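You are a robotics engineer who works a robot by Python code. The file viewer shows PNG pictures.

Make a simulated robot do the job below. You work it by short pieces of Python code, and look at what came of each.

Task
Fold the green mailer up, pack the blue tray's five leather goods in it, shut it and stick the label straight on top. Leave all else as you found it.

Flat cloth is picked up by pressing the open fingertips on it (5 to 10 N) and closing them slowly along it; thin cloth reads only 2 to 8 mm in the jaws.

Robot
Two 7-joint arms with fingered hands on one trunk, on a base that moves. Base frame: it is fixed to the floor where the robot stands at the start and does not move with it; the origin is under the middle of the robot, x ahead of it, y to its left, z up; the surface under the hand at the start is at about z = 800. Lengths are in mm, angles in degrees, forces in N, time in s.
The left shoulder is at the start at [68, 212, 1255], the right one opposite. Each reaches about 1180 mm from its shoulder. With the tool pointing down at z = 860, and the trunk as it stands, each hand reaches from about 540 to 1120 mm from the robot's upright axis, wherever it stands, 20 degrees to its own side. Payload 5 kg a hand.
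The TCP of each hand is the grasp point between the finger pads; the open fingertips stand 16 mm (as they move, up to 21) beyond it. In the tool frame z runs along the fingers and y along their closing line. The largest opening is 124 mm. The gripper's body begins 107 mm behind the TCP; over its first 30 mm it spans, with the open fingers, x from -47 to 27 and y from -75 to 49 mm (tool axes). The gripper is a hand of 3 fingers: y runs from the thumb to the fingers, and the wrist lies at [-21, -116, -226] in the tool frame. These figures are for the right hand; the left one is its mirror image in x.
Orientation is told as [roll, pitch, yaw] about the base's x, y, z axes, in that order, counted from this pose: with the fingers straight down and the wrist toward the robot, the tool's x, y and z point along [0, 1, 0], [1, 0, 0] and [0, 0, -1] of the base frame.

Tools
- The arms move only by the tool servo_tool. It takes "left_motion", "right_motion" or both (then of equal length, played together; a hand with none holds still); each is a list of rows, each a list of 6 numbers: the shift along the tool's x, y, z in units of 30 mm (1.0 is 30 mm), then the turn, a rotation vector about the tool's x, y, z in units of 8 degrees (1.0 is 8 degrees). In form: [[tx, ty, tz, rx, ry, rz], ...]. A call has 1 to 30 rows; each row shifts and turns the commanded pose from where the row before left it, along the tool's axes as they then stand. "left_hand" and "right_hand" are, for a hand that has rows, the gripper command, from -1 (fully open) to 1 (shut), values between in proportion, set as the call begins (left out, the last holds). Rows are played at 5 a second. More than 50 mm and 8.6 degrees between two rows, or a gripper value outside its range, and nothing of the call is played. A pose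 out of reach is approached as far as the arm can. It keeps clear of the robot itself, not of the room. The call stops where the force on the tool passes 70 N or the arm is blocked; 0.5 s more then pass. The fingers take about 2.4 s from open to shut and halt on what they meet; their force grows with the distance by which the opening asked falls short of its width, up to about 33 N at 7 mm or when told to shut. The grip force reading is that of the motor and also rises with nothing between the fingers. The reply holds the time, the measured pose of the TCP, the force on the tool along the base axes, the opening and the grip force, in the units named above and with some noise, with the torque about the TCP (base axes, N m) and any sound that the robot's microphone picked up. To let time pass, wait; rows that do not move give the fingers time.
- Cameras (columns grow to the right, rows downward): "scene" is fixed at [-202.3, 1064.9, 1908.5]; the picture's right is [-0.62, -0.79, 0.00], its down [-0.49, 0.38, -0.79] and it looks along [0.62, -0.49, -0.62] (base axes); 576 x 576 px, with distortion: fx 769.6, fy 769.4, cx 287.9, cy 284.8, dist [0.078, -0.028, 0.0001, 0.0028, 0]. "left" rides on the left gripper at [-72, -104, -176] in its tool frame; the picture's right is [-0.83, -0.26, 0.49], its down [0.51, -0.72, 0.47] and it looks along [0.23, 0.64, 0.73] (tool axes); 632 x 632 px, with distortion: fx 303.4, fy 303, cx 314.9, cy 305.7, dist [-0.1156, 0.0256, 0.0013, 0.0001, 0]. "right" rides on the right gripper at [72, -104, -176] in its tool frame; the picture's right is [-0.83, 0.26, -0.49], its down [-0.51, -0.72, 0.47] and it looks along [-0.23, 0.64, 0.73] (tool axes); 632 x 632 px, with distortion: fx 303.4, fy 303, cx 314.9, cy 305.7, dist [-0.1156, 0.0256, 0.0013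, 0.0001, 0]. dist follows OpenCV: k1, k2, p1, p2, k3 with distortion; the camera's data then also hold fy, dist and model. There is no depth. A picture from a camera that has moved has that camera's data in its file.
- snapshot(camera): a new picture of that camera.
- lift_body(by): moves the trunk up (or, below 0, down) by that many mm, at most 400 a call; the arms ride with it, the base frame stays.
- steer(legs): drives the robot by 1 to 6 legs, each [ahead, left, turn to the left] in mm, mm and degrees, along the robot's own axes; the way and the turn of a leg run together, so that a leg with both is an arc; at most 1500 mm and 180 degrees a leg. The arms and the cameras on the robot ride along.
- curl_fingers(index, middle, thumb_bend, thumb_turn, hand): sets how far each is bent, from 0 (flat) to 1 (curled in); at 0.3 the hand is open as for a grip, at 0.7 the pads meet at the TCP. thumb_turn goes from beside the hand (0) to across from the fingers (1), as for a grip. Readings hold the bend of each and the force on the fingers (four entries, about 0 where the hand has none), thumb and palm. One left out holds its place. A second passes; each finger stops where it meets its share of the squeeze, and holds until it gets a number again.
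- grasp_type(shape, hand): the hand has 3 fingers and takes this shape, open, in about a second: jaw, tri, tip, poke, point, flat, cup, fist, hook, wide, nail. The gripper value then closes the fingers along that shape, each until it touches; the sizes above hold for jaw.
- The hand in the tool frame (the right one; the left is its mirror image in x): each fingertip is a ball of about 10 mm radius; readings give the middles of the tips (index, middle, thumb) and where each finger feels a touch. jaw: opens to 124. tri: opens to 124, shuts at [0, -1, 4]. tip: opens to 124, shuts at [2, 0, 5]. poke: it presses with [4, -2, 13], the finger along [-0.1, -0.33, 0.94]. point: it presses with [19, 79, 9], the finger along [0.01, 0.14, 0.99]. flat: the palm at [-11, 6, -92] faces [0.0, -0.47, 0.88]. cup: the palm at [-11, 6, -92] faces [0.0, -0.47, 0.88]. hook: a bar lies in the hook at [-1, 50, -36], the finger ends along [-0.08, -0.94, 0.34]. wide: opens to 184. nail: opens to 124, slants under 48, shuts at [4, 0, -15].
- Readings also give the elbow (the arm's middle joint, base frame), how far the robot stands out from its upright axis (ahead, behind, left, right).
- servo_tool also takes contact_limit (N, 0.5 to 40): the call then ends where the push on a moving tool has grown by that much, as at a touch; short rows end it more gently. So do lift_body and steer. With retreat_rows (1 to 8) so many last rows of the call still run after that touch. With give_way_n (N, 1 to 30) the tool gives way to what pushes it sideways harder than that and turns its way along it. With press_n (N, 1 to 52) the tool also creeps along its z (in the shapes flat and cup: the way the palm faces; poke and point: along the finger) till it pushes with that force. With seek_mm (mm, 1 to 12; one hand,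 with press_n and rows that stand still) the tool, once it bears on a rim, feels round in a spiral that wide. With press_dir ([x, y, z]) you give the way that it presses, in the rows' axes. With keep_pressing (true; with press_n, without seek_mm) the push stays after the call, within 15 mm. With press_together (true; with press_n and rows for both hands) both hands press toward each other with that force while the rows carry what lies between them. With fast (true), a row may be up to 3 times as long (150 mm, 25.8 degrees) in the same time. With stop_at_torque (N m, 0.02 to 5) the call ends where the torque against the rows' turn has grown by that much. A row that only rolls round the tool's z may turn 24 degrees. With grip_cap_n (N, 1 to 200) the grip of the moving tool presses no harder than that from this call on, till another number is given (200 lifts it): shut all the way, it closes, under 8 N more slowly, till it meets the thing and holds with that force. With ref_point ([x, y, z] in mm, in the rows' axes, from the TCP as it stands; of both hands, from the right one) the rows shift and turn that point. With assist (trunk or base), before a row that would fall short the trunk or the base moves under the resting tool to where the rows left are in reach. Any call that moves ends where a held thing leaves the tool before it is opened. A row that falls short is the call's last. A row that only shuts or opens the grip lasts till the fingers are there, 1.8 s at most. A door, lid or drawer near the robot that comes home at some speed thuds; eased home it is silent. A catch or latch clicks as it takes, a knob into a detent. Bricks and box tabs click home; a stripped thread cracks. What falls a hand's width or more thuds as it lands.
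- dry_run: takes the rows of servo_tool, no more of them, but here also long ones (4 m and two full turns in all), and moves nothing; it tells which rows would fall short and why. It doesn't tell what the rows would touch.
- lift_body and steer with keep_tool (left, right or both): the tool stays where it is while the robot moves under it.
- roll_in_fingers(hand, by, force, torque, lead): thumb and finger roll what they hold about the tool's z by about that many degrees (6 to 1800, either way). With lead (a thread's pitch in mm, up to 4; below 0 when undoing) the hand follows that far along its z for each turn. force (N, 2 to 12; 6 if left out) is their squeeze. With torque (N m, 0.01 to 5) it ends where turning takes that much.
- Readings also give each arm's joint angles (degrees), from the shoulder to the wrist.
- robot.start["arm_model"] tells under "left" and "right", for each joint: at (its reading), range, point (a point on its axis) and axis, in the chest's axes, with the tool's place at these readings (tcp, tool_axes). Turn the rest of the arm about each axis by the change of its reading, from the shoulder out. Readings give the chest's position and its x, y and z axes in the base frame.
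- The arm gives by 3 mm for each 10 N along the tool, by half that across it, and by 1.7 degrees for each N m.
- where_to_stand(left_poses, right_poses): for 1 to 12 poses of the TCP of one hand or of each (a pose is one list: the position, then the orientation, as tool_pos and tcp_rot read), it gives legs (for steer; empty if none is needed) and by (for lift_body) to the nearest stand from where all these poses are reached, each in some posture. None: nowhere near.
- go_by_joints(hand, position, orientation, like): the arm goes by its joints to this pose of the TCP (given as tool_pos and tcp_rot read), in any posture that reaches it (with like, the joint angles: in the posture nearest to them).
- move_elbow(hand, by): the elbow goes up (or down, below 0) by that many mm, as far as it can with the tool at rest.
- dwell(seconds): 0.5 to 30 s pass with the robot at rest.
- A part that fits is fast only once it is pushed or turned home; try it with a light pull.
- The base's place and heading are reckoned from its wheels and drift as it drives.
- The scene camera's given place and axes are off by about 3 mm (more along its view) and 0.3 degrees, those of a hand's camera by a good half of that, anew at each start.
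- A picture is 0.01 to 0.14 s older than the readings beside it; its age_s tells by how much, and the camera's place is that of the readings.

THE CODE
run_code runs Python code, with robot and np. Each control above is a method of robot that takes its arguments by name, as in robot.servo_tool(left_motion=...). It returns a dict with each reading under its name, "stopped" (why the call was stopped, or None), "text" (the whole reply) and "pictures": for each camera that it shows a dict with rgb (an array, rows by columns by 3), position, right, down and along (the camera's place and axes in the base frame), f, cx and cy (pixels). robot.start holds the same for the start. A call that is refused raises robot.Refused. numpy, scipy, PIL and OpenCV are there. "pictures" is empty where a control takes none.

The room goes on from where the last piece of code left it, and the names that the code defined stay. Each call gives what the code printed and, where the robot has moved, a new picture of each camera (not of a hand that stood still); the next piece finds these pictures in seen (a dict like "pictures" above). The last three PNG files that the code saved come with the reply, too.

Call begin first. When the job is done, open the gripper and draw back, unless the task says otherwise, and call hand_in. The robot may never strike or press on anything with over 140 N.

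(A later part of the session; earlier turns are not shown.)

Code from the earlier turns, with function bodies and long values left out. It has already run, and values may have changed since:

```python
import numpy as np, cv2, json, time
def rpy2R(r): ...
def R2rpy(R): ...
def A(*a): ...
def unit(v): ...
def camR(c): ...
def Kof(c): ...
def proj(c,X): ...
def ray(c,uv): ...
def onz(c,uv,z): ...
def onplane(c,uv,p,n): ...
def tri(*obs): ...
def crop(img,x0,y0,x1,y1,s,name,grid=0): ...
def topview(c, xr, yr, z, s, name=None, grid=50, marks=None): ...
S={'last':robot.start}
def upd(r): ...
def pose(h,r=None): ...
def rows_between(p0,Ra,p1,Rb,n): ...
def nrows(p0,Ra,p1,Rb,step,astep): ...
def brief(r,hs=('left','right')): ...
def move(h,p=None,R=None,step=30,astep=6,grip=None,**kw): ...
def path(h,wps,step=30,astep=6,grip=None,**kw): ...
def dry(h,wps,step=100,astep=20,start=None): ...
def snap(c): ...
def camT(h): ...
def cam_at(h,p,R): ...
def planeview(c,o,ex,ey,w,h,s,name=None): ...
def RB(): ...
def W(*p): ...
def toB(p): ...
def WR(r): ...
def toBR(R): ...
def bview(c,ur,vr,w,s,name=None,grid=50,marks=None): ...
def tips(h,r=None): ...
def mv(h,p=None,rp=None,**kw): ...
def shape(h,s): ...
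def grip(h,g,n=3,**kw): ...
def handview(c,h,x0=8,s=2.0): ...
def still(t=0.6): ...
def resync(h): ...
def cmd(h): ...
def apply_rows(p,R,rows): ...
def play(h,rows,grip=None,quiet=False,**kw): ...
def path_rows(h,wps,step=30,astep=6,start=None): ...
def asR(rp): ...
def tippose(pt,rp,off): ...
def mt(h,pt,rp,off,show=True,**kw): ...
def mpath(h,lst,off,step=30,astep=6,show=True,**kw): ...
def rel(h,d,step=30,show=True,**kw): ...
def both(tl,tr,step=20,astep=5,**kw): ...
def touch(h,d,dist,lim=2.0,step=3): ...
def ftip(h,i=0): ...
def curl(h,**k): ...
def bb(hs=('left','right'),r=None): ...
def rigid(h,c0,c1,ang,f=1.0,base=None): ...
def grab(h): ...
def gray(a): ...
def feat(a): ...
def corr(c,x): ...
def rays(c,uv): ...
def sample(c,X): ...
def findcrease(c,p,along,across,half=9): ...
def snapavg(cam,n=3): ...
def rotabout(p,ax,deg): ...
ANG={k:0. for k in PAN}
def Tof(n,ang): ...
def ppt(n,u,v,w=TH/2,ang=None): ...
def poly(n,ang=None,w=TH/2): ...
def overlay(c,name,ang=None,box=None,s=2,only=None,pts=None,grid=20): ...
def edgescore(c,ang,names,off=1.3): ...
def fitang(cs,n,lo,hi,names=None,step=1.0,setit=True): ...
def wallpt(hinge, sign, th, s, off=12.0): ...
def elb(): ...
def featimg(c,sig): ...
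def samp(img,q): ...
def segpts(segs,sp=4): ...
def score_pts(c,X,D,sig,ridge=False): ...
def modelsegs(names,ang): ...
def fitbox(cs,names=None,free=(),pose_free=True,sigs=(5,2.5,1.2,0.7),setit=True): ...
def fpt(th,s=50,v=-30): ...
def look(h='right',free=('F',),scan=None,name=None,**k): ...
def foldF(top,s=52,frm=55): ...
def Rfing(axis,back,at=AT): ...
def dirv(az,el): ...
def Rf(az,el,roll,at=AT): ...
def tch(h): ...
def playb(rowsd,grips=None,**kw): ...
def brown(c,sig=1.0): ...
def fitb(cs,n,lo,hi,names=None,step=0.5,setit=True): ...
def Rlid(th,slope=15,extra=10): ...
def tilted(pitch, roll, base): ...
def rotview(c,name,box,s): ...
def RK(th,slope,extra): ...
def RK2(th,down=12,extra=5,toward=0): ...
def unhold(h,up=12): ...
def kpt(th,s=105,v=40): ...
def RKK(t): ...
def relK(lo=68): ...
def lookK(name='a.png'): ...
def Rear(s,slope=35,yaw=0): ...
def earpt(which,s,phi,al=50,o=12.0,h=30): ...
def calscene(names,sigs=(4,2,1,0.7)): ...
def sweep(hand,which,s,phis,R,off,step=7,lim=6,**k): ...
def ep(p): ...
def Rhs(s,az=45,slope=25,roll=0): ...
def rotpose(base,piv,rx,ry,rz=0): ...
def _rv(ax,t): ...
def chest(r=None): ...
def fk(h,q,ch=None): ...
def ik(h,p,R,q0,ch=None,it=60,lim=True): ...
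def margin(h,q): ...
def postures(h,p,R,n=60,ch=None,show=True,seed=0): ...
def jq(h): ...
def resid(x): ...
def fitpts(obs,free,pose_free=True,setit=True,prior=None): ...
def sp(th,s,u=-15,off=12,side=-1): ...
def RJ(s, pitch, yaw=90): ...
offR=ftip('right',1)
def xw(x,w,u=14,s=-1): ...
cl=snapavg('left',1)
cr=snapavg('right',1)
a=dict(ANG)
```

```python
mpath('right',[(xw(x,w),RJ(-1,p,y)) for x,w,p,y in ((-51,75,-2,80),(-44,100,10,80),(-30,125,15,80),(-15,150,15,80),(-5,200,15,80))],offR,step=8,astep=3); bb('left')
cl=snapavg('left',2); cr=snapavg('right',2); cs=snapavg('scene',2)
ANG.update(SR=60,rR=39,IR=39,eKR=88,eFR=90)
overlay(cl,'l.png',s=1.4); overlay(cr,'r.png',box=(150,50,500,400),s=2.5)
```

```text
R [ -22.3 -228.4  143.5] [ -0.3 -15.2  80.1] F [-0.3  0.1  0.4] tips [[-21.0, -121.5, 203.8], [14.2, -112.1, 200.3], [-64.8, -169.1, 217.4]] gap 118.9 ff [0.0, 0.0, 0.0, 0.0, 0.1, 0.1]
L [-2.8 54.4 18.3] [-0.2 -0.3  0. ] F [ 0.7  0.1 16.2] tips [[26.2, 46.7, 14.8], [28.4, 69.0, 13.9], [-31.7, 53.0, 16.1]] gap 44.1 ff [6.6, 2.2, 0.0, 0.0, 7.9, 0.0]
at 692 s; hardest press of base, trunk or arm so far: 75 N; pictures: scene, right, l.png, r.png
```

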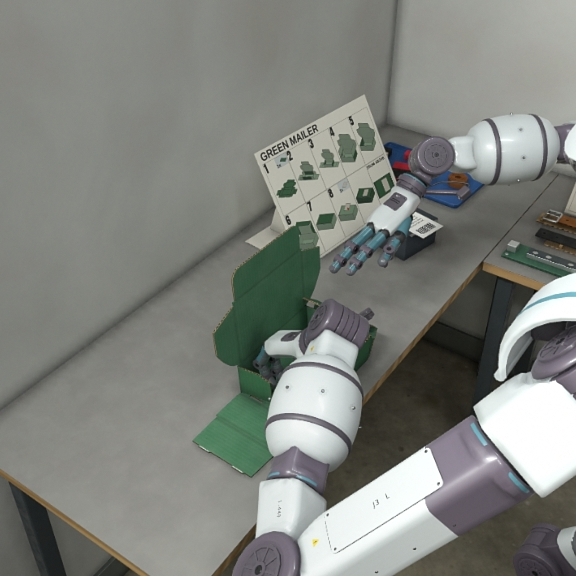

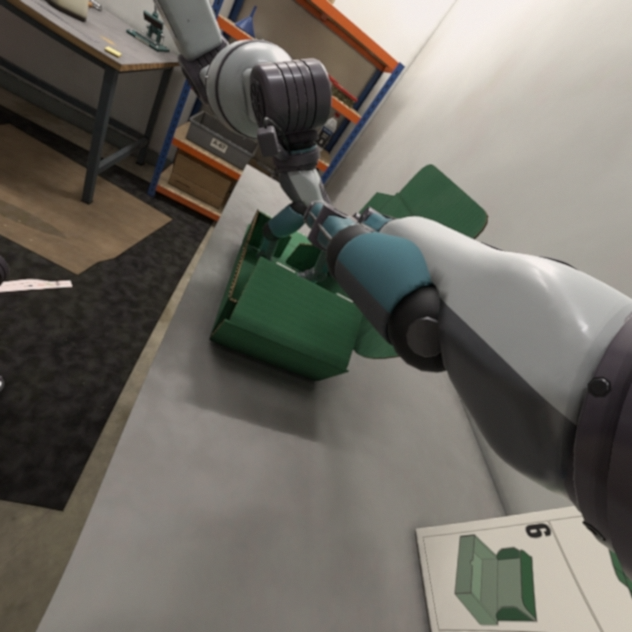

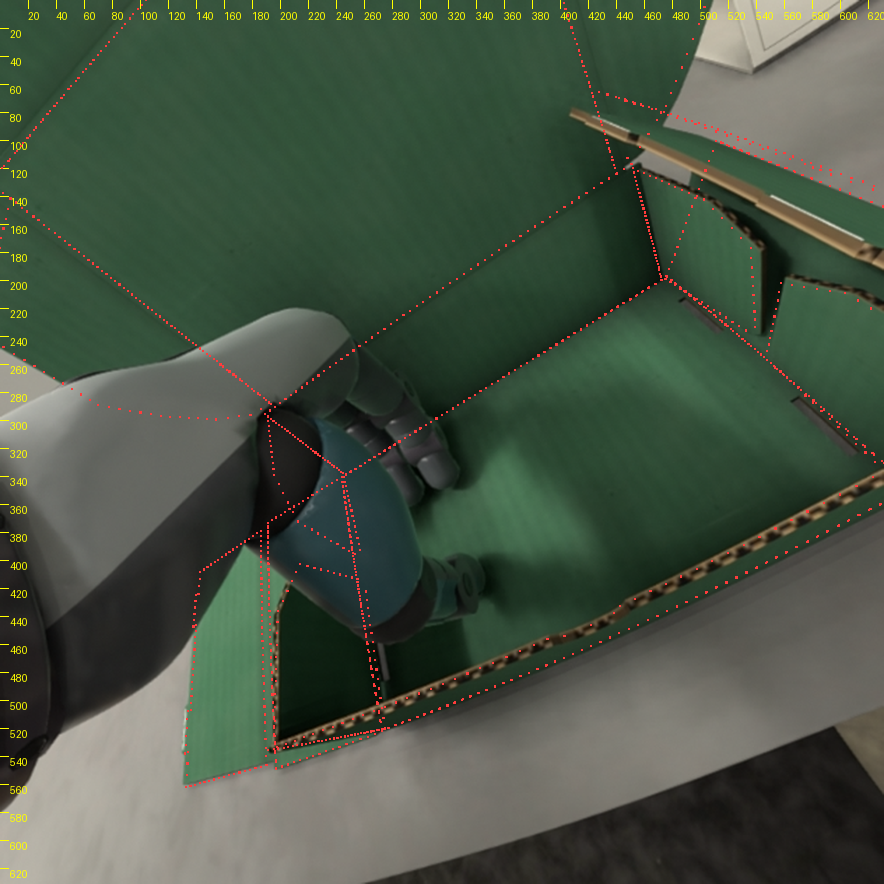

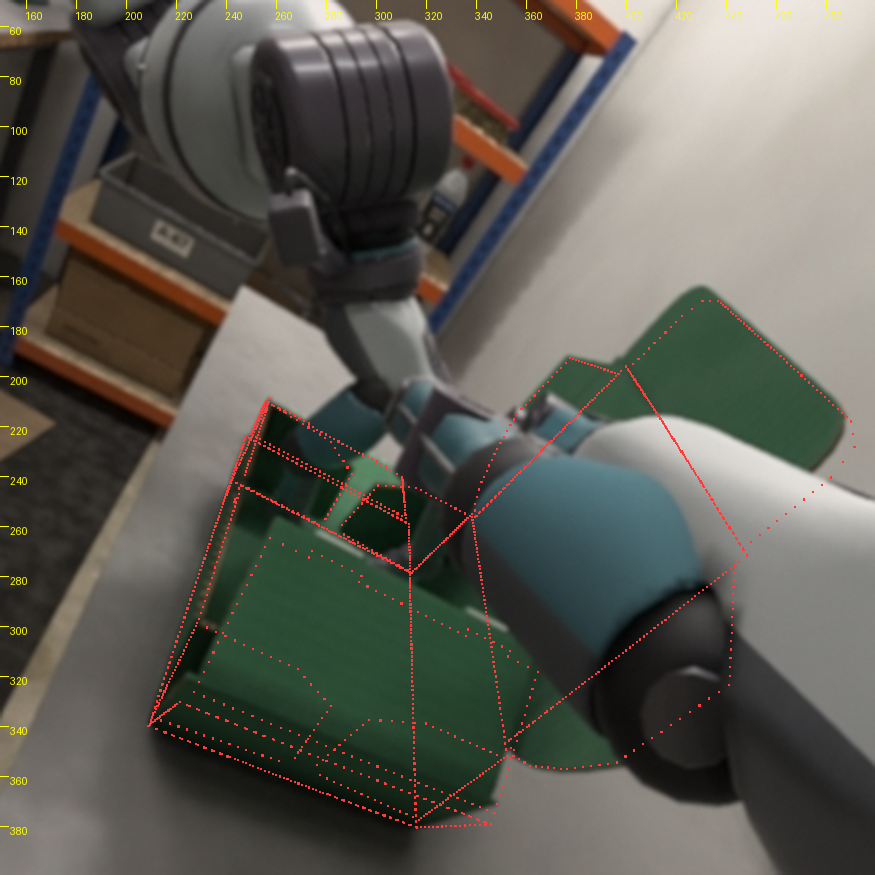

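```python
src='''
def jawpose(T,Fp,s=-1,u=-2,yaw=90):
    T=A(T);Fp=A(Fp); d=np.linalg.norm(Fp-T); p=np.degrees(np.arctan2(Fp[1]-T[1],T[0]-Fp[0])); m=(T+Fp)/2
    R=RB()@RJ(s,p,yaw); P=W(u,s*(118.3+m[0]),m[1])-R@A(0,0,3.5)
    return P,R,float(np.clip(1-(d-19.5)/62,-1,1)),p,d
def polar(T,d,p): return A(T)+d*A(-np.cos(np.radians(p)),np.sin(np.radians(p)))
def xws(h,s):
    t=toB(tips(h)); return np.stack([t[:,0],s*t[:,1]-118.3,t[:,2]],-1).round(1).tolist()
def jstep(h,s,T,Fp,step=6,astep=3,**kw):
    P,R,g,p,d=jawpose(T,Fp,s); r=move(h,P,R,step=step,astep=astep,grip=g,quiet=True,**kw)
    print('p%.0f d%.0f'%(p,d),xws(h,s),'F',(A(r[h+'_ft_force'])@RB()).round(1),'gap',r[h+'_finger_gap'],'ff',r[h+'_finger forces'],r['stopped'] or '')
    for l in r['text'].split('\\n'):
        if any(w in l.lower() for w in ('sound','short','click','thud','heard','microphone')): print('  NOTE:',l)
    return r
'''
open('h14.py','w').write(src); exec(src)
ANG.update(SR=67,rR=39,IR=39,K=85)
rel('right',(0,-30,20),show=False)
shape('right','jaw')
P,R,g,p,d=jawpose((60,110),polar((60,110),135,45))
r=dry('right',[(P,R),jawpose((50,42),polar((50,42),135,46))[:2],jawpose((12,42),polar((12,42),135,46))[:2],jawpose((12,40),(-55,76))[:2],jawpose((12,24),(-18,22))[:2]],step=40,astep=8)
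move('right',P,R,grip=g,step=20,quiet=True); elb()
jstep('right',-1,(55,42),polar((55,42),135,46),step=15); elb(); print(jq('right'))
```

```text
15 rows: every row is in reach
right fingertips at the last pose, as now bent (base frame): [[663.0, 304.0, 818.0], [687.0, 311.0, 816.0], [703.0, 169.0, 826.0]]
elbows [-297.  471.  158.] [-341. -628.  261.]
p46 d135 [[-10.9, -38.3, 130.8], [12.7, -41.4, 136.2], [-3.3, 55.0, 39.7]] F [ 0.1  0.6 -1.1] gap 117.2 ff [0.0, 0.0, 0.0, 0.0, 0.0, 0.0] 
elbows [-296.  473.  158.] [-349. -604.  217.]
[ 59.7  54.5 -51.  100.3 144.6 -53.2 -90.9]
at 697 s; hardest press of base, trunk or arm so far: 75 N; pictures: scene, right
```

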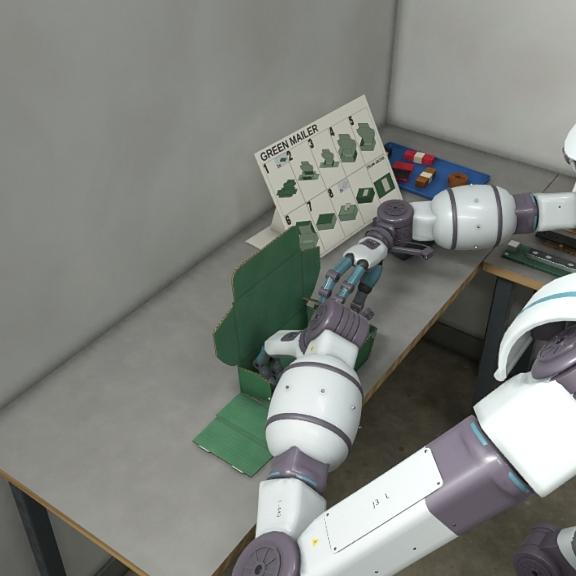

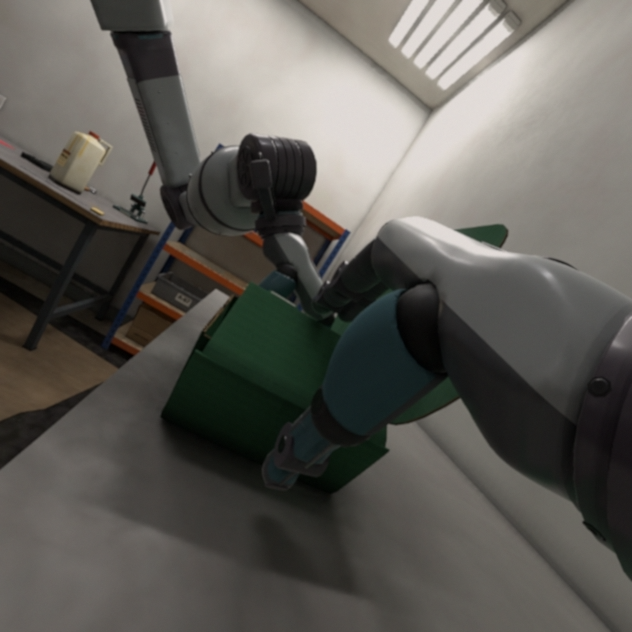

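```python
jstep('right',-1,(13,44),polar((13,44),135,46),step=6,grip_cap_n=14)
for d,p in ((120,46),(105,45),(92,43)):
    jstep('right',-1,(13,44),polar((13,44),d,p))
print(tch('right')); elb()
cl=snapavg('left',1); a=dict(ANG); a.update(SR=90,rR=39,IR=39); overlay(cl,'l.png',ang=a,s=1.4)
```

```text
p46 d135 [[-11.3, -80.1, 134.4], [12.3, -83.3, 139.8], [-2.8, 14.6, 42.3]] F [ 0.3 -1.3  0.1] gap 116.2 ff [0.1, 0.0, 0.0, 0.0, 1.1, 0.0] 
p46 d120 [[-11.7, -71.1, 129.7], [10.9, -70.0, 128.4], [-2.6, 20.3, 38.1]] F [ 0.1 -0.8 -0.5] gap 108.7 ff [0.1, 0.0, 0.1, 0.0, 0.7, 0.0] 
p45 d105 [[-10.4, -67.6, 118.4], [11.5, -66.9, 119.5], [-2.9, 18.4, 33.9]] F [-0.4 -0.4 -0.5] gap 107.9 ff [0.0, 0.0, 0.1, 0.0, 0.6, 0.0] 
p43 d92 [[-12.4, -60.5, 107.9], [10.6, -59.5, 109.2], [-3.3, 21.9, 35.6]] F [-0.3 -0.7 -1.2] gap 94.2 ff [0.0, 0.1, 0.0, 0.0, 1.0, 0.1] 
['right_touch: [-, -, [-0.1, -47.4, 9.0]]']
elbows [-302.  473.  156.] [-333. -598.  215.]
at 703 s; hardest press of base, trunk or arm so far: 75 N; pictures: scene, right, l.png
```

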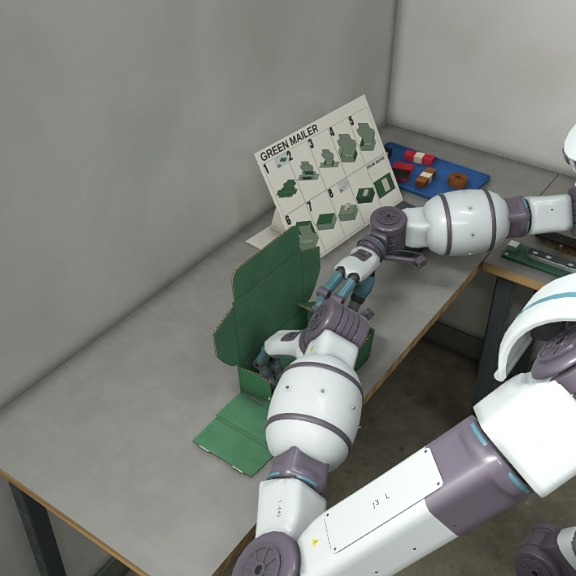

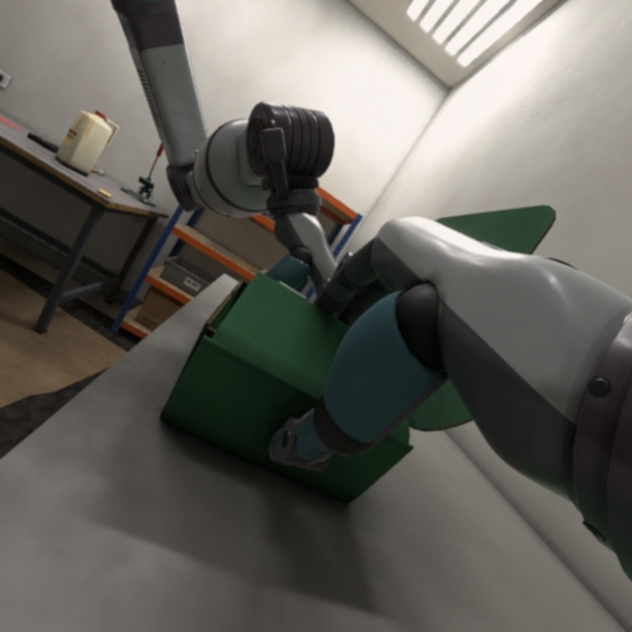

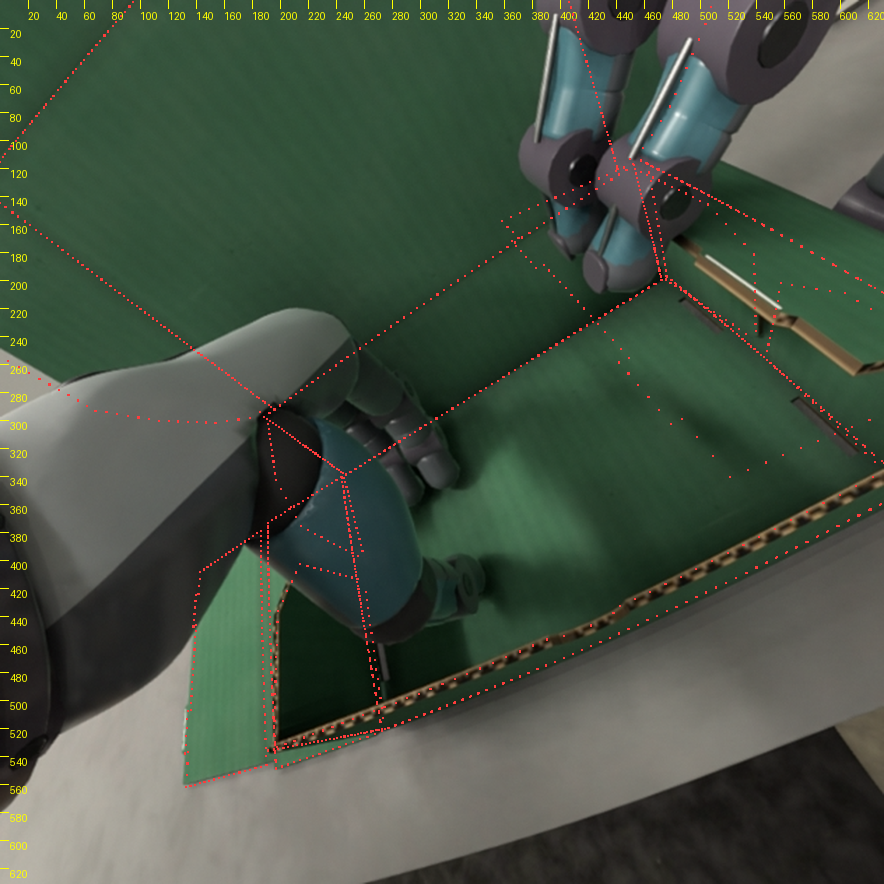

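```python
jstep('right',-1,(15,46),polar((15,46),122,50))
for i in range(3):
    r=still(0.6); print(xws('right',-1),r['right_finger_gap'],r['right_fingertips'],r['right_bend'],r['right_finger forces'])
cl=snapavg('left',1); a=dict(ANG); a.update(SR=90,rR=39,IR=39); overlay(cl,'l.png',ang=a,s=1.4)
```

```text
p50 d122 [[-10.3, -64.5, 135.5], [13.3, -65.5, 137.2], [-1.6, 17.1, 42.9]] F [-0.4 -2.2 -0.9] gap 101.3 ff [0.0, 0.0, 0.1, 0.0, 1.2, 0.0] 
[[-10.3, -64.4, 135.4], [13.3, -65.4, 137.1], [-1.4, 15.7, 44.7]] 100.4 [[8.5, 59.5, 5.4], [-15.1, 61.3, 5.0], [0.2, -61.5, 2.9]] [0.37, 0.37, 0.38, 0.98] [0.0, 0.1, 0.0, 0.1, 1.2, 0.0]
[[-10.4, -64.4, 135.5], [13.2, -65.4, 137.2], [-0.9, 14.7, 44.8]] 103.2 [[8.5, 59.5, 5.4], [-15.1, 61.3, 5.0], [-0.4, -60.9, 3.9]] [0.37, 0.37, 0.36, 0.98] [0.1, 0.0, 0.1, 0.0, 1.3, 0.1]
[[-10.3, -64.5, 135.5], [13.3, -65.5, 137.2], [-1.5, 15.9, 43.9]] 99.9 [[8.5, 59.5, 5.4], [-15.1, 61.3, 5.0], [0.3, -62.4, 3.3]] [0.37, 0.37, 0.38, 0.98] [0.0, 0.0, 0.0, 0.0, 0.7, 0.1]
at 706 s; hardest press of base, trunk or arm so far: 75 N; pictures: scene, right, l.png
```

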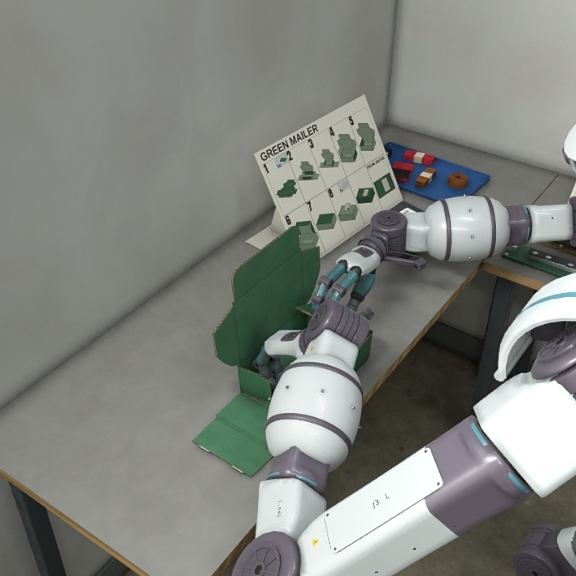

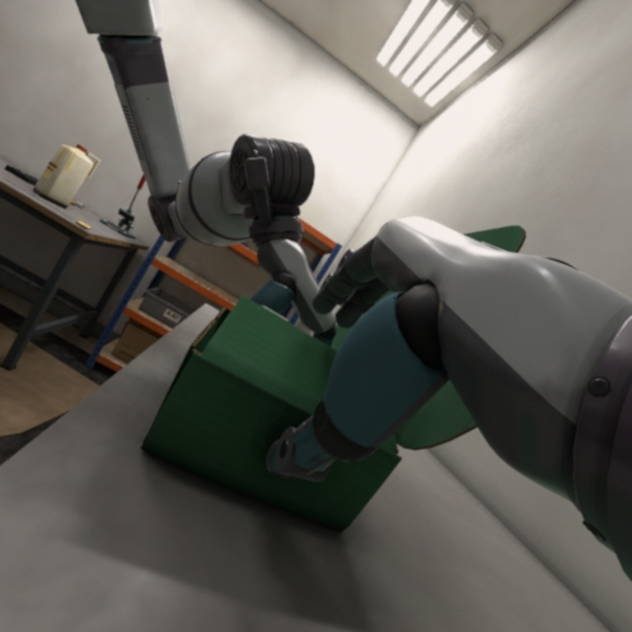

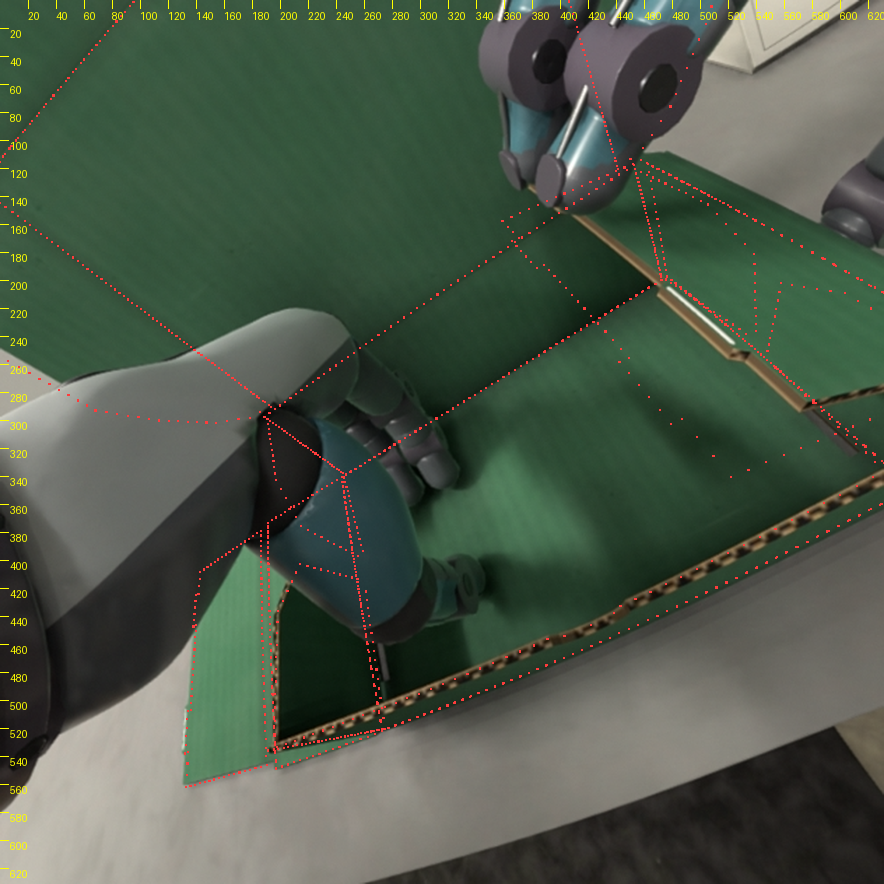

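```python
src='''
JT=np.array([[125,52,45],[105,51,45],[91,47.5,45],[83,41,45],[77.5,33.7,45],[73,27.8,42],[65,16,38],[58.5,11,35],[52,5.5,32],[39.5,-1.5,28],[27.6,-3,26],[10,-3,26]])[::-1]
def jfix(h,s,xT=10,u=-2,yaw=90,dp=0,quiet=False):
    t=np.array(S['last'][h+'_fingertips']); th=t[2]; f=t[:2].mean(0); d=np.hypot(f[1]-th[1],f[2]-th[2]); a=np.degrees(np.arctan2(f[2]-th[2],f[1]-th[1]))
    p=np.interp(d,JT[:,0],JT[:,1])+dp; wT=np.interp(d,JT[:,0],JT[:,2])
    R=RB()@RJ(s,p+a,yaw); P=W(u,s*(118.3+xT),wT)-R@A(0,th[1],th[2])
    r=move(h,P,R,step=4,astep=2.5,quiet=True)
    if not quiet: print('p%.0f d%.0f'%(p,d),xws(h,s),'F',(A(r[h+'_ft_force'])@RB()).round(1),'gap',r[h+'_finger_gap'],'ff',[r[h+'_finger forces'][i] for i in (0,1,4)],r['stopped'] or '')
    notes(r); return r
def notes(r):
    for l in r['text'].split('\\n'):
        if any(w in l.lower() for w in ('sound','short','click','thud','heard','microphone')): print('  NOTE:',l)
def gg(h,gap,n=1,**kw):
    r=grip(h,float(np.clip(1-gap/62,-1,1)),n=n,**kw); notes(r)
    if r['stopped']: print(r['stopped'])
    return r
'''
open('h15.py','w').write(src); exec(src)
jfix('right',-1)
for gp in (94,86,79,73,68):
    gg('right',gp); jfix('right',-1)
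elb()
cl=snapavg('left',1); a=dict(ANG); a.update(SR=90,rR=39,IR=39); overlay(cl,'l.png',ang=a,s=1.4)
```

```text
p52 d123 [[-11.3, -65.6, 139.8], [12.3, -66.6, 141.5], [-2.5, 9.6, 43.7]] F [ 0.3 -1.3  0.9] gap 103.1 ff [0.0, 0.0, 2.0] 
p52 d117 [[-9.9, -62.9, 135.3], [11.6, -64.7, 139.1], [-3.3, 8.9, 47.5]] F [-0.1 -3.1 -1.8] gap 99.8 ff [0.1, 0.1, 2.6] 
p52 d115 [[-10.1, -61.3, 133.8], [11.4, -63.1, 137.6], [-3.1, 9.6, 45.8]] F [-0.4 -2.6 -1.4] gap 99.7 ff [0.0, 0.0, 2.4] 
p52 d115 [[-10.1, -60.9, 133.4], [11.4, -62.8, 137.2], [-3.0, 10.0, 45.4]] F [-0.1 -1.6 -0.6] gap 99.7 ff [0.0, 0.0, 2.0] 
p51 d113 [[-9.3, -59.8, 130.6], [12.8, -61.2, 134.5], [-1.2, 10.1, 46.1]] F [ 0.4 -1.7 -1.4] gap 98.7 ff [0.0, 0.0, 2.4] 
p51 d112 [[-9.1, -58.8, 130.1], [13.0, -60.2, 133.9], [-1.2, 9.5, 44.5]] F [ 0.5 -2.5  0.9] gap 98.5 ff [0.1, 0.0, 3.3] 
elbows [-297.  472.  159.] [-354. -576.  175.]
at 736 s; hardest press of base, trunk or arm so far: 75 N; pictures: scene, l.png
```

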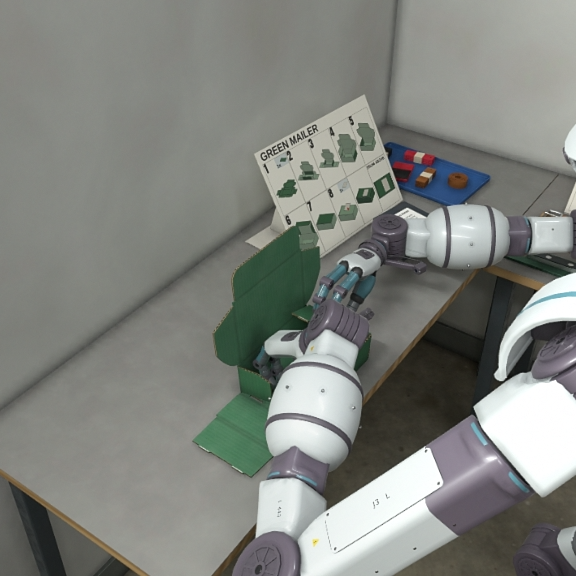

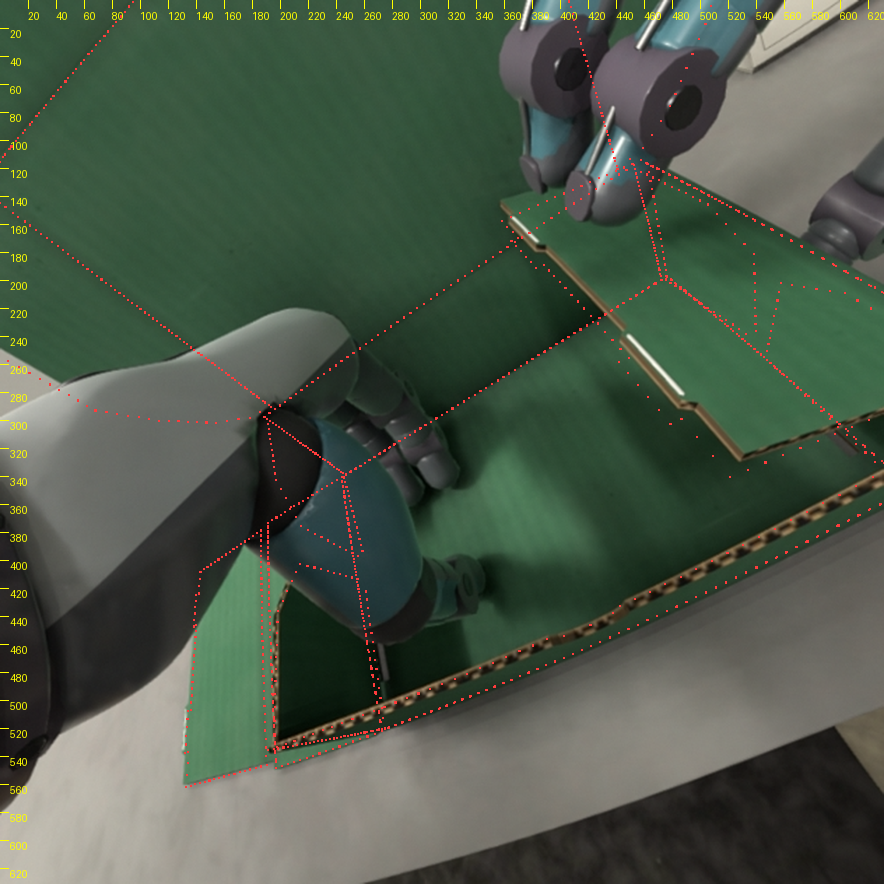

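```python
r=upd(robot.move_elbow(hand='right',by=70)); elb(); print(r['right_bend'],xws('right',-1))
b=r['right_bend'][0]
for k in range(3):
    b+=0.05
    r=curl('right',index=b,middle=b); print(r['right_bend'],r['right_fingertips'],r['time_s']); jfix('right',-1)
elb()
cl=snapavg('left',1); a=dict(ANG); a.update(SR=90,rR=39,IR=39); overlay(cl,'l.png',ang=a,s=1.4)
```

```text
elbows [-297.  472.  158.] [-320. -609.  244.]
[0.46, 0.43, 0.41, 0.99] [[-10.3, -53.8, 125.1], [13.5, -56.4, 129.8], [-2.0, 10.3, 44.5]]
[0.51, 0.51, 0.41, 0.99] [[8.2, 40.3, 5.6], [-14.3, 39.2, 5.5], [0.1, -55.6, 4.5]] 740.3
p49 d95 [[-10.9, -52.1, 115.6], [11.6, -52.9, 115.0], [-2.0, 9.2, 45.3]] F [-0.2 -4.2 -1.7] gap 79.2 ff [0.1, 0.1, 3.9] 
[0.56, 0.56, 0.44, 0.99] [[9.0, 31.0, 4.7], [-14.7, 31.9, 5.0], [-0.3, -54.1, 4.0]] 742.1
p43 d86 [[-11.2, -51.3, 104.0], [12.5, -52.2, 104.5], [-1.8, 10.0, 46.3]] F [-0.2 -3.8  0.9] gap 69.4 ff [0.0, 0.1, 3.6] 
[0.61, 0.63, 0.45, 0.99] [[9.0, 23.7, 4.6], [-14.5, 21.8, 4.3], [-0.1, -53.2, 4.4]] 744.3
p32 d76 [[-11.1, -54.3, 84.0], [14.0, -55.8, 84.4], [-1.9, 10.4, 46.1]] F [-0.6 -3.2  2.6] gap 60.4 ff [0.0, 0.9, 3.4] 
elbows [-297.  472.  158.] [-291. -607.  279.]
at 746 s; hardest press of base, trunk or arm so far: 75 N; pictures: scene, right, l.png
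```

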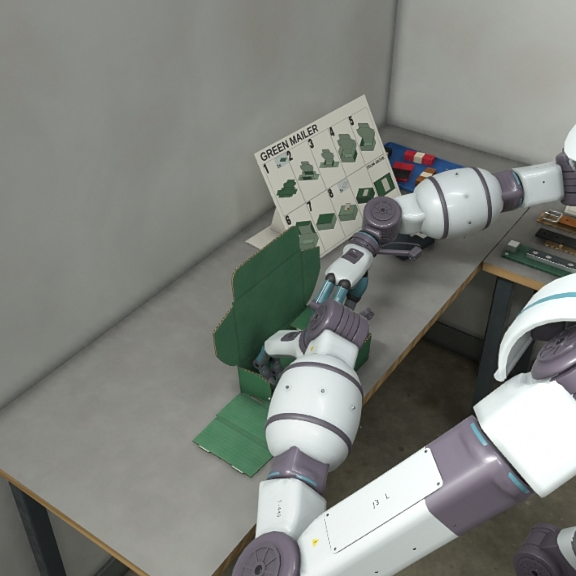

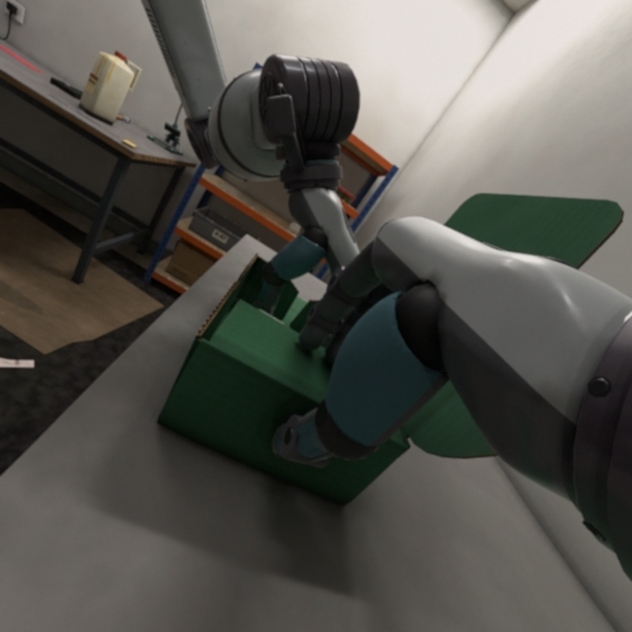

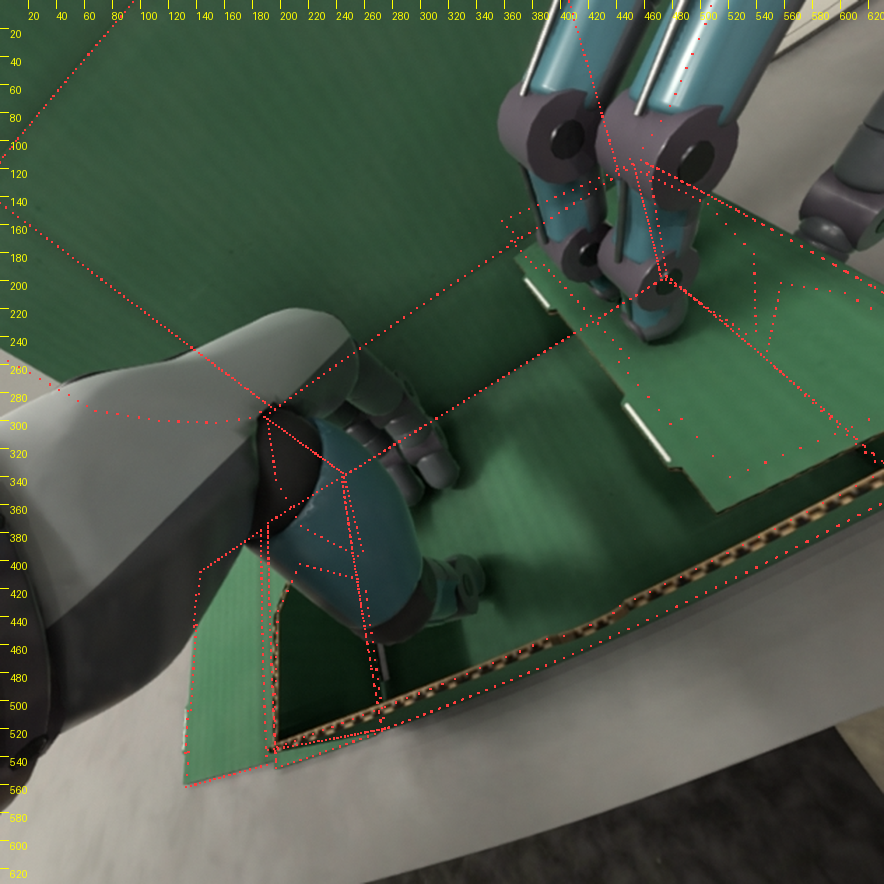

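```python
tb=S['last']['right_bend'][2]
for k in range(4):
    tb+=0.035
    r=curl('right',thumb_bend=tb); print(r['right_bend'],r['right_fingertips'][2],r['right_finger forces'],r['right_ft_force']); notes(r); jfix('right',-1)
elb(); bb('left')
cl=snapavg('left',1); a=dict(ANG); a.update(SR=90,rR=70,IR=70); overlay(cl,'l.png',ang=a,s=1.4)
```

```text
[0.61, 0.62, 0.5, 1.0] [0.5, -47.1, 4.2] [0.0, 1.1, 0.0, 0.0, 10.0, 0.1] [1.1, -8.7, -0.8]
p23 d70 [[-10.1, -51.8, 68.3], [14.9, -50.7, 68.7], [-1.1, 6.3, 45.7]] F [  0.7 -10.6   5.5] gap 49.5 ff [0.0, 1.6, 11.5] 
[0.61, 0.63, 0.55, 1.0] [-1.2, -43.9, 2.8] [0.0, 1.4, 0.0, 0.0, 5.5, 0.1] [1.8, -3.8, 0.1]
p18 d66 [[-11.6, -55.3, 58.1], [12.0, -55.7, 59.5], [-1.2, 9.8, 37.5]] F [0.2 0.  0.3] gap 53.4 ff [0.9, 0.1, 0.9] stopped in row 2 (right hand): the held thing left the tool; the commanded pose is now the measured one
[0.62, 0.62, 0.53, 1.0] [-0.8, -39.0, 4.3] [0.5, 1.5, 0.1, 0.0, 8.7, 0.0] [2.3, -6.4, 0.0]
p13 d61 [[-10.0, -47.3, 49.7], [15.0, -47.6, 50.0], [-1.0, 7.3, 37.8]] F [ 0.1 -3.   1.4] gap 41.6 ff [0.8, 1.5, 4.3] 
[0.61, 0.6, 0.6, 1.0] [-1.1, -31.7, 5.1] [1.2, 1.7, 0.1, 0.1, 11.8, 0.1] [1.7, -8.5, 2.9]
p8 d55 [[-9.3, -42.0, 44.5], [14.5, -42.5, 41.7], [-2.1, 6.9, 36.3]] F [-1.2 -6.7  6.6] gap 35.3 ff [1.5, 1.6, 8.7] 
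elbows [-297.  472.  158.] [-245. -595.  334.]
L [-1.6 56.2 16.8] [-0.1 -0.2  0. ] F [ 1.2  1.6 16.9] tips [[28.6, 47.4, 12.8], [29.6, 70.8, 12.4], [-30.3, 55.9, 14.3]] gap 44.3 ff [6.2, 2.3, 0.0, 0.0, 8.2, 0.0]
at 754 s; hardest press of base, trunk or arm so far: 75 N; pictures: scene, right, l.png
```

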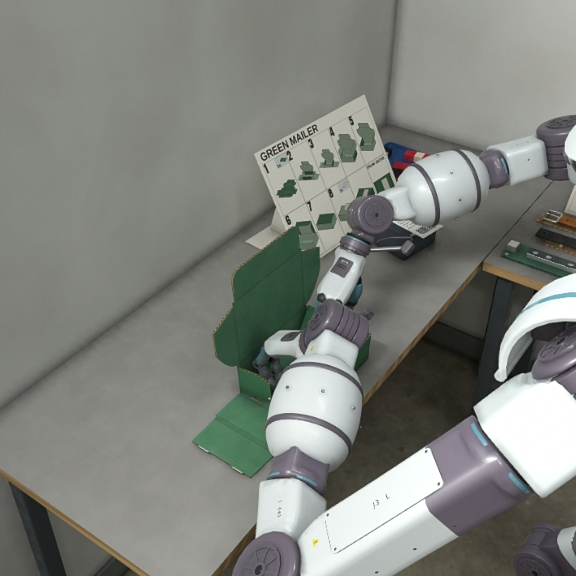

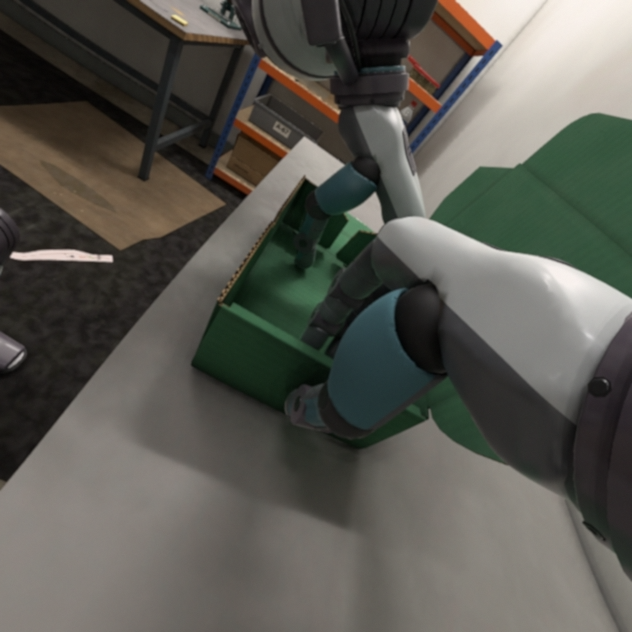

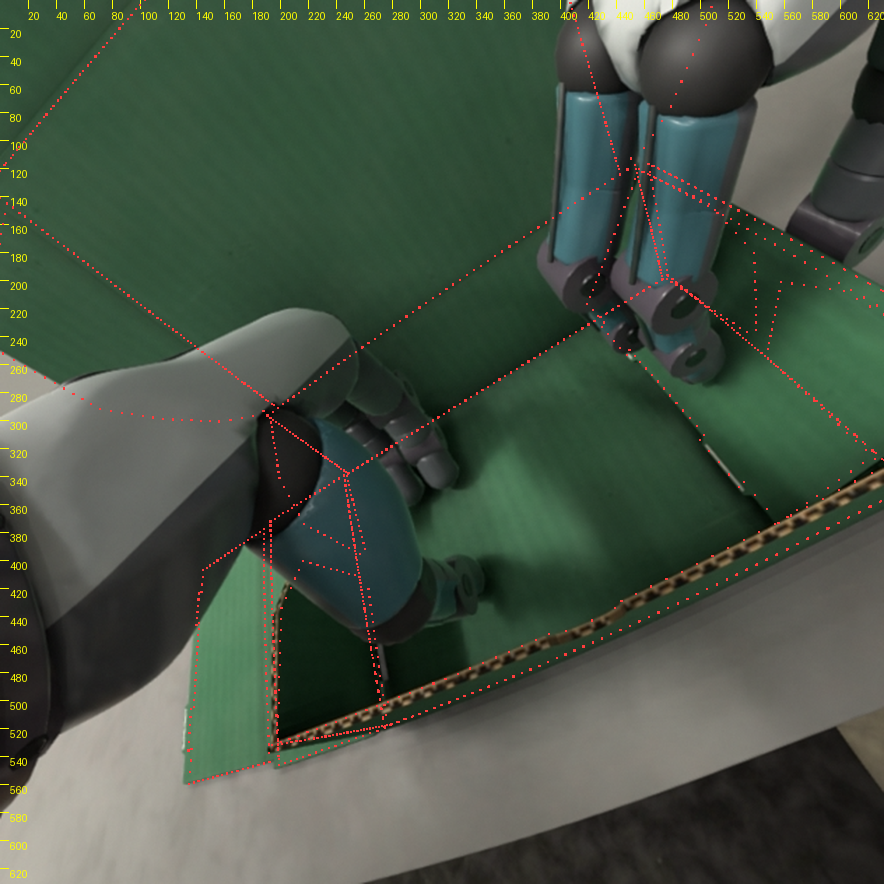

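```python
jfix('right',-1,xT=11)
b=0.62
for k in range(3):
    b+=0.04
    r=curl('right',index=b,middle=b); print(r['right_bend'],r['right_fingertips'],r['right_finger forces'],r['right_ft_force']); notes(r); jfix('right',-1,xT=10)
elb(); bb('left')
cl=snapavg('left',1); a=dict(ANG); a.update(SR=90,rR=82,IR=82); overlay(cl,'l.png',ang=a,box=(330,80,632,400),s=2.8)
```

```text
p4 d50 [[-10.1, -40.2, 37.8], [15.0, -41.6, 37.3], [-1.8, 8.7, 35.3]] F [1.4 0.3 1.3] gap 34.7 ff [1.3, 0.8, 0.3] 
[0.6, 0.6, 0.59, 1.0] [[10.6, 24.1, 6.9], [-15.5, 23.6, 5.5], [-1.0, -26.8, 3.1]] [1.1, 1.1, 0.0, 0.0, 0.1, 0.0] [-0.7, 2.2, 1.4]
p5 d51 [[-12.8, -39.0, 37.1], [12.3, -39.0, 36.6], [-1.6, 10.6, 32.7]] F [-0.1  0.4  1.5] gap 36.4 ff [1.0, 1.2, 0.6] 
[0.62, 0.62, 0.61, 1.0] [[9.0, 18.7, 6.3], [-15.5, 20.9, 7.6], [-0.5, -26.1, 4.1]] [1.6, 0.8, 0.1, 0.1, 2.3, 0.1] [-0.4, 0.5, 2.1]
p2 d46 [[-12.1, -34.2, 32.7], [14.7, -35.2, 31.8], [-2.8, 10.0, 30.8]] F [-0.1  1.6  1. ] gap 30.0 ff [1.6, 0.7, 0.3] stopped in row 2 (right hand): the held thing left the tool; the commanded pose is now the measured one
[0.66, 0.66, 0.6, 1.0] [[8.7, 12.7, 5.9], [-16.7, 13.1, 7.1], [-0.1, -27.0, 4.2]] [3.5, 3.0, 0.0, 0.0, 1.9, 0.1] [-0.9, 5.5, 0.1]
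p-1 d40 [[-10.9, -31.0, 31.2], [13.6, -31.4, 31.5], [-2.0, 10.3, 31.4]] F [-0.7  4.   6.6] gap 26.0 ff [5.0, 3.5, 3.0] 
elbows [-297.  472.  158.] [-224. -586.  346.]
L [-1.7 56.2 16.8] [-0.2 -0.3  0. ] F [ 0.3  0.6 15.6] tips [[28.5, 47.4, 12.9], [29.5, 70.8, 12.4], [-30.4, 56.0, 14.3]] gap 44.0 ff [6.0, 2.5, 0.0, 0.0, 7.5, 0.1]
at 761 s; hardest press of base, trunk or arm so far: 75 N; pictures: scene, right, l.png
```

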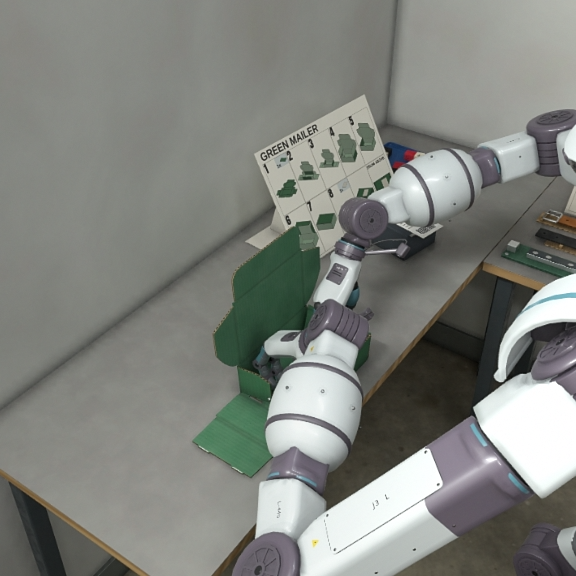

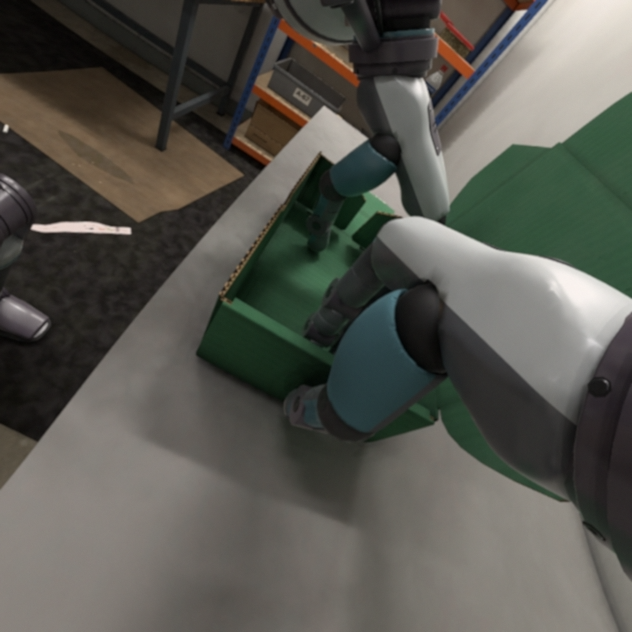

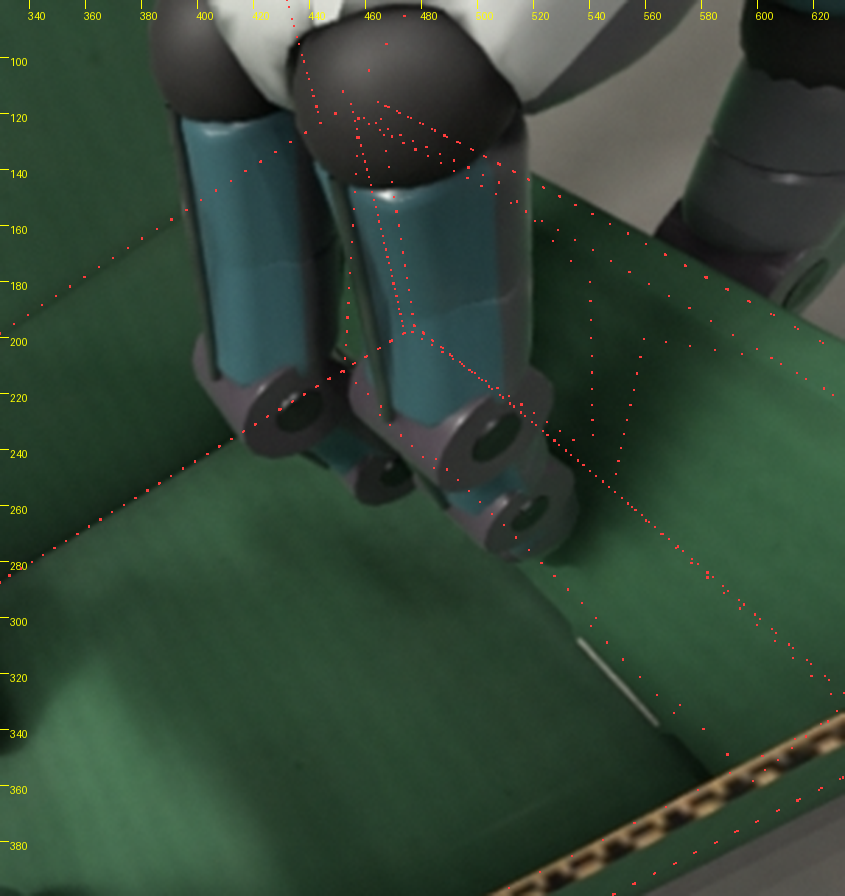

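```python
rel('right',(0,0,2.5),step=2)
for b in (0.75,0.79):
    r=curl('right',index=b,middle=b,thumb_bend=0.62); print(r['right_bend'],xws('right',-1),r['right_finger forces'],(A(r['right_ft_force'])@RB()).round(1)); notes(r)
    r=still(1); print(r['right_bend'],xws('right',-1),r['right_finger forces'],(A(r['right_ft_force'])@RB()).round(1)); notes(r)
cl=snapavg('left',1); a=dict(ANG); a.update(SR=90,rR=90,IR=90); overlay(cl,'l.png',ang=a,box=(330,80,632,400),s=2.8)
```

```text
R [  -2.2 -100.1   36.9] [-0.3 -2.4 90.2] F [0.7 3.9 3.5] tips [[-10.9, -87.2, 31.5], [13.6, -86.8, 31.8], [-2.1, -128.5, 31.7]] gap 26.0 ff [4.0, 3.0, 0.1, 0.0, 2.8, 0.0]
[0.67, 0.68, 0.66, 1.0] [[-11.4, -29.4, 31.2], [13.0, -29.1, 30.6], [-2.3, 9.2, 30.5]] [4.4, 5.8, 0.0, 0.0, 8.1, 0.1] [-0.2  3.   2.8]
[0.67, 0.68, 0.66, 1.0] [[-11.3, -29.4, 31.1], [13.1, -29.1, 30.6], [-1.5, 8.4, 30.5]] [4.4, 5.8, 0.0, 0.0, 8.1, 0.0] [0.3 4.3 3. ]
[0.7, 0.7, 0.57, 1.0] [[-11.7, -29.6, 31.4], [14.1, -28.5, 32.7], [-1.8, 14.6, 30.5]] [3.6, 4.4, 0.0, 0.1, 0.0, 0.1] [-0.6  8.7  0.2]
[0.7, 0.71, 0.57, 1.0] [[-10.8, -28.1, 30.8], [14.5, -27.6, 32.8], [-1.3, 13.6, 29.9]] [3.7, 4.9, 0.1, 0.0, 0.0, 0.1] [-1.3  9.1  0.2]
at 766 s; hardest press of base, trunk or arm so far: 75 N; pictures: scene, l.png
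```

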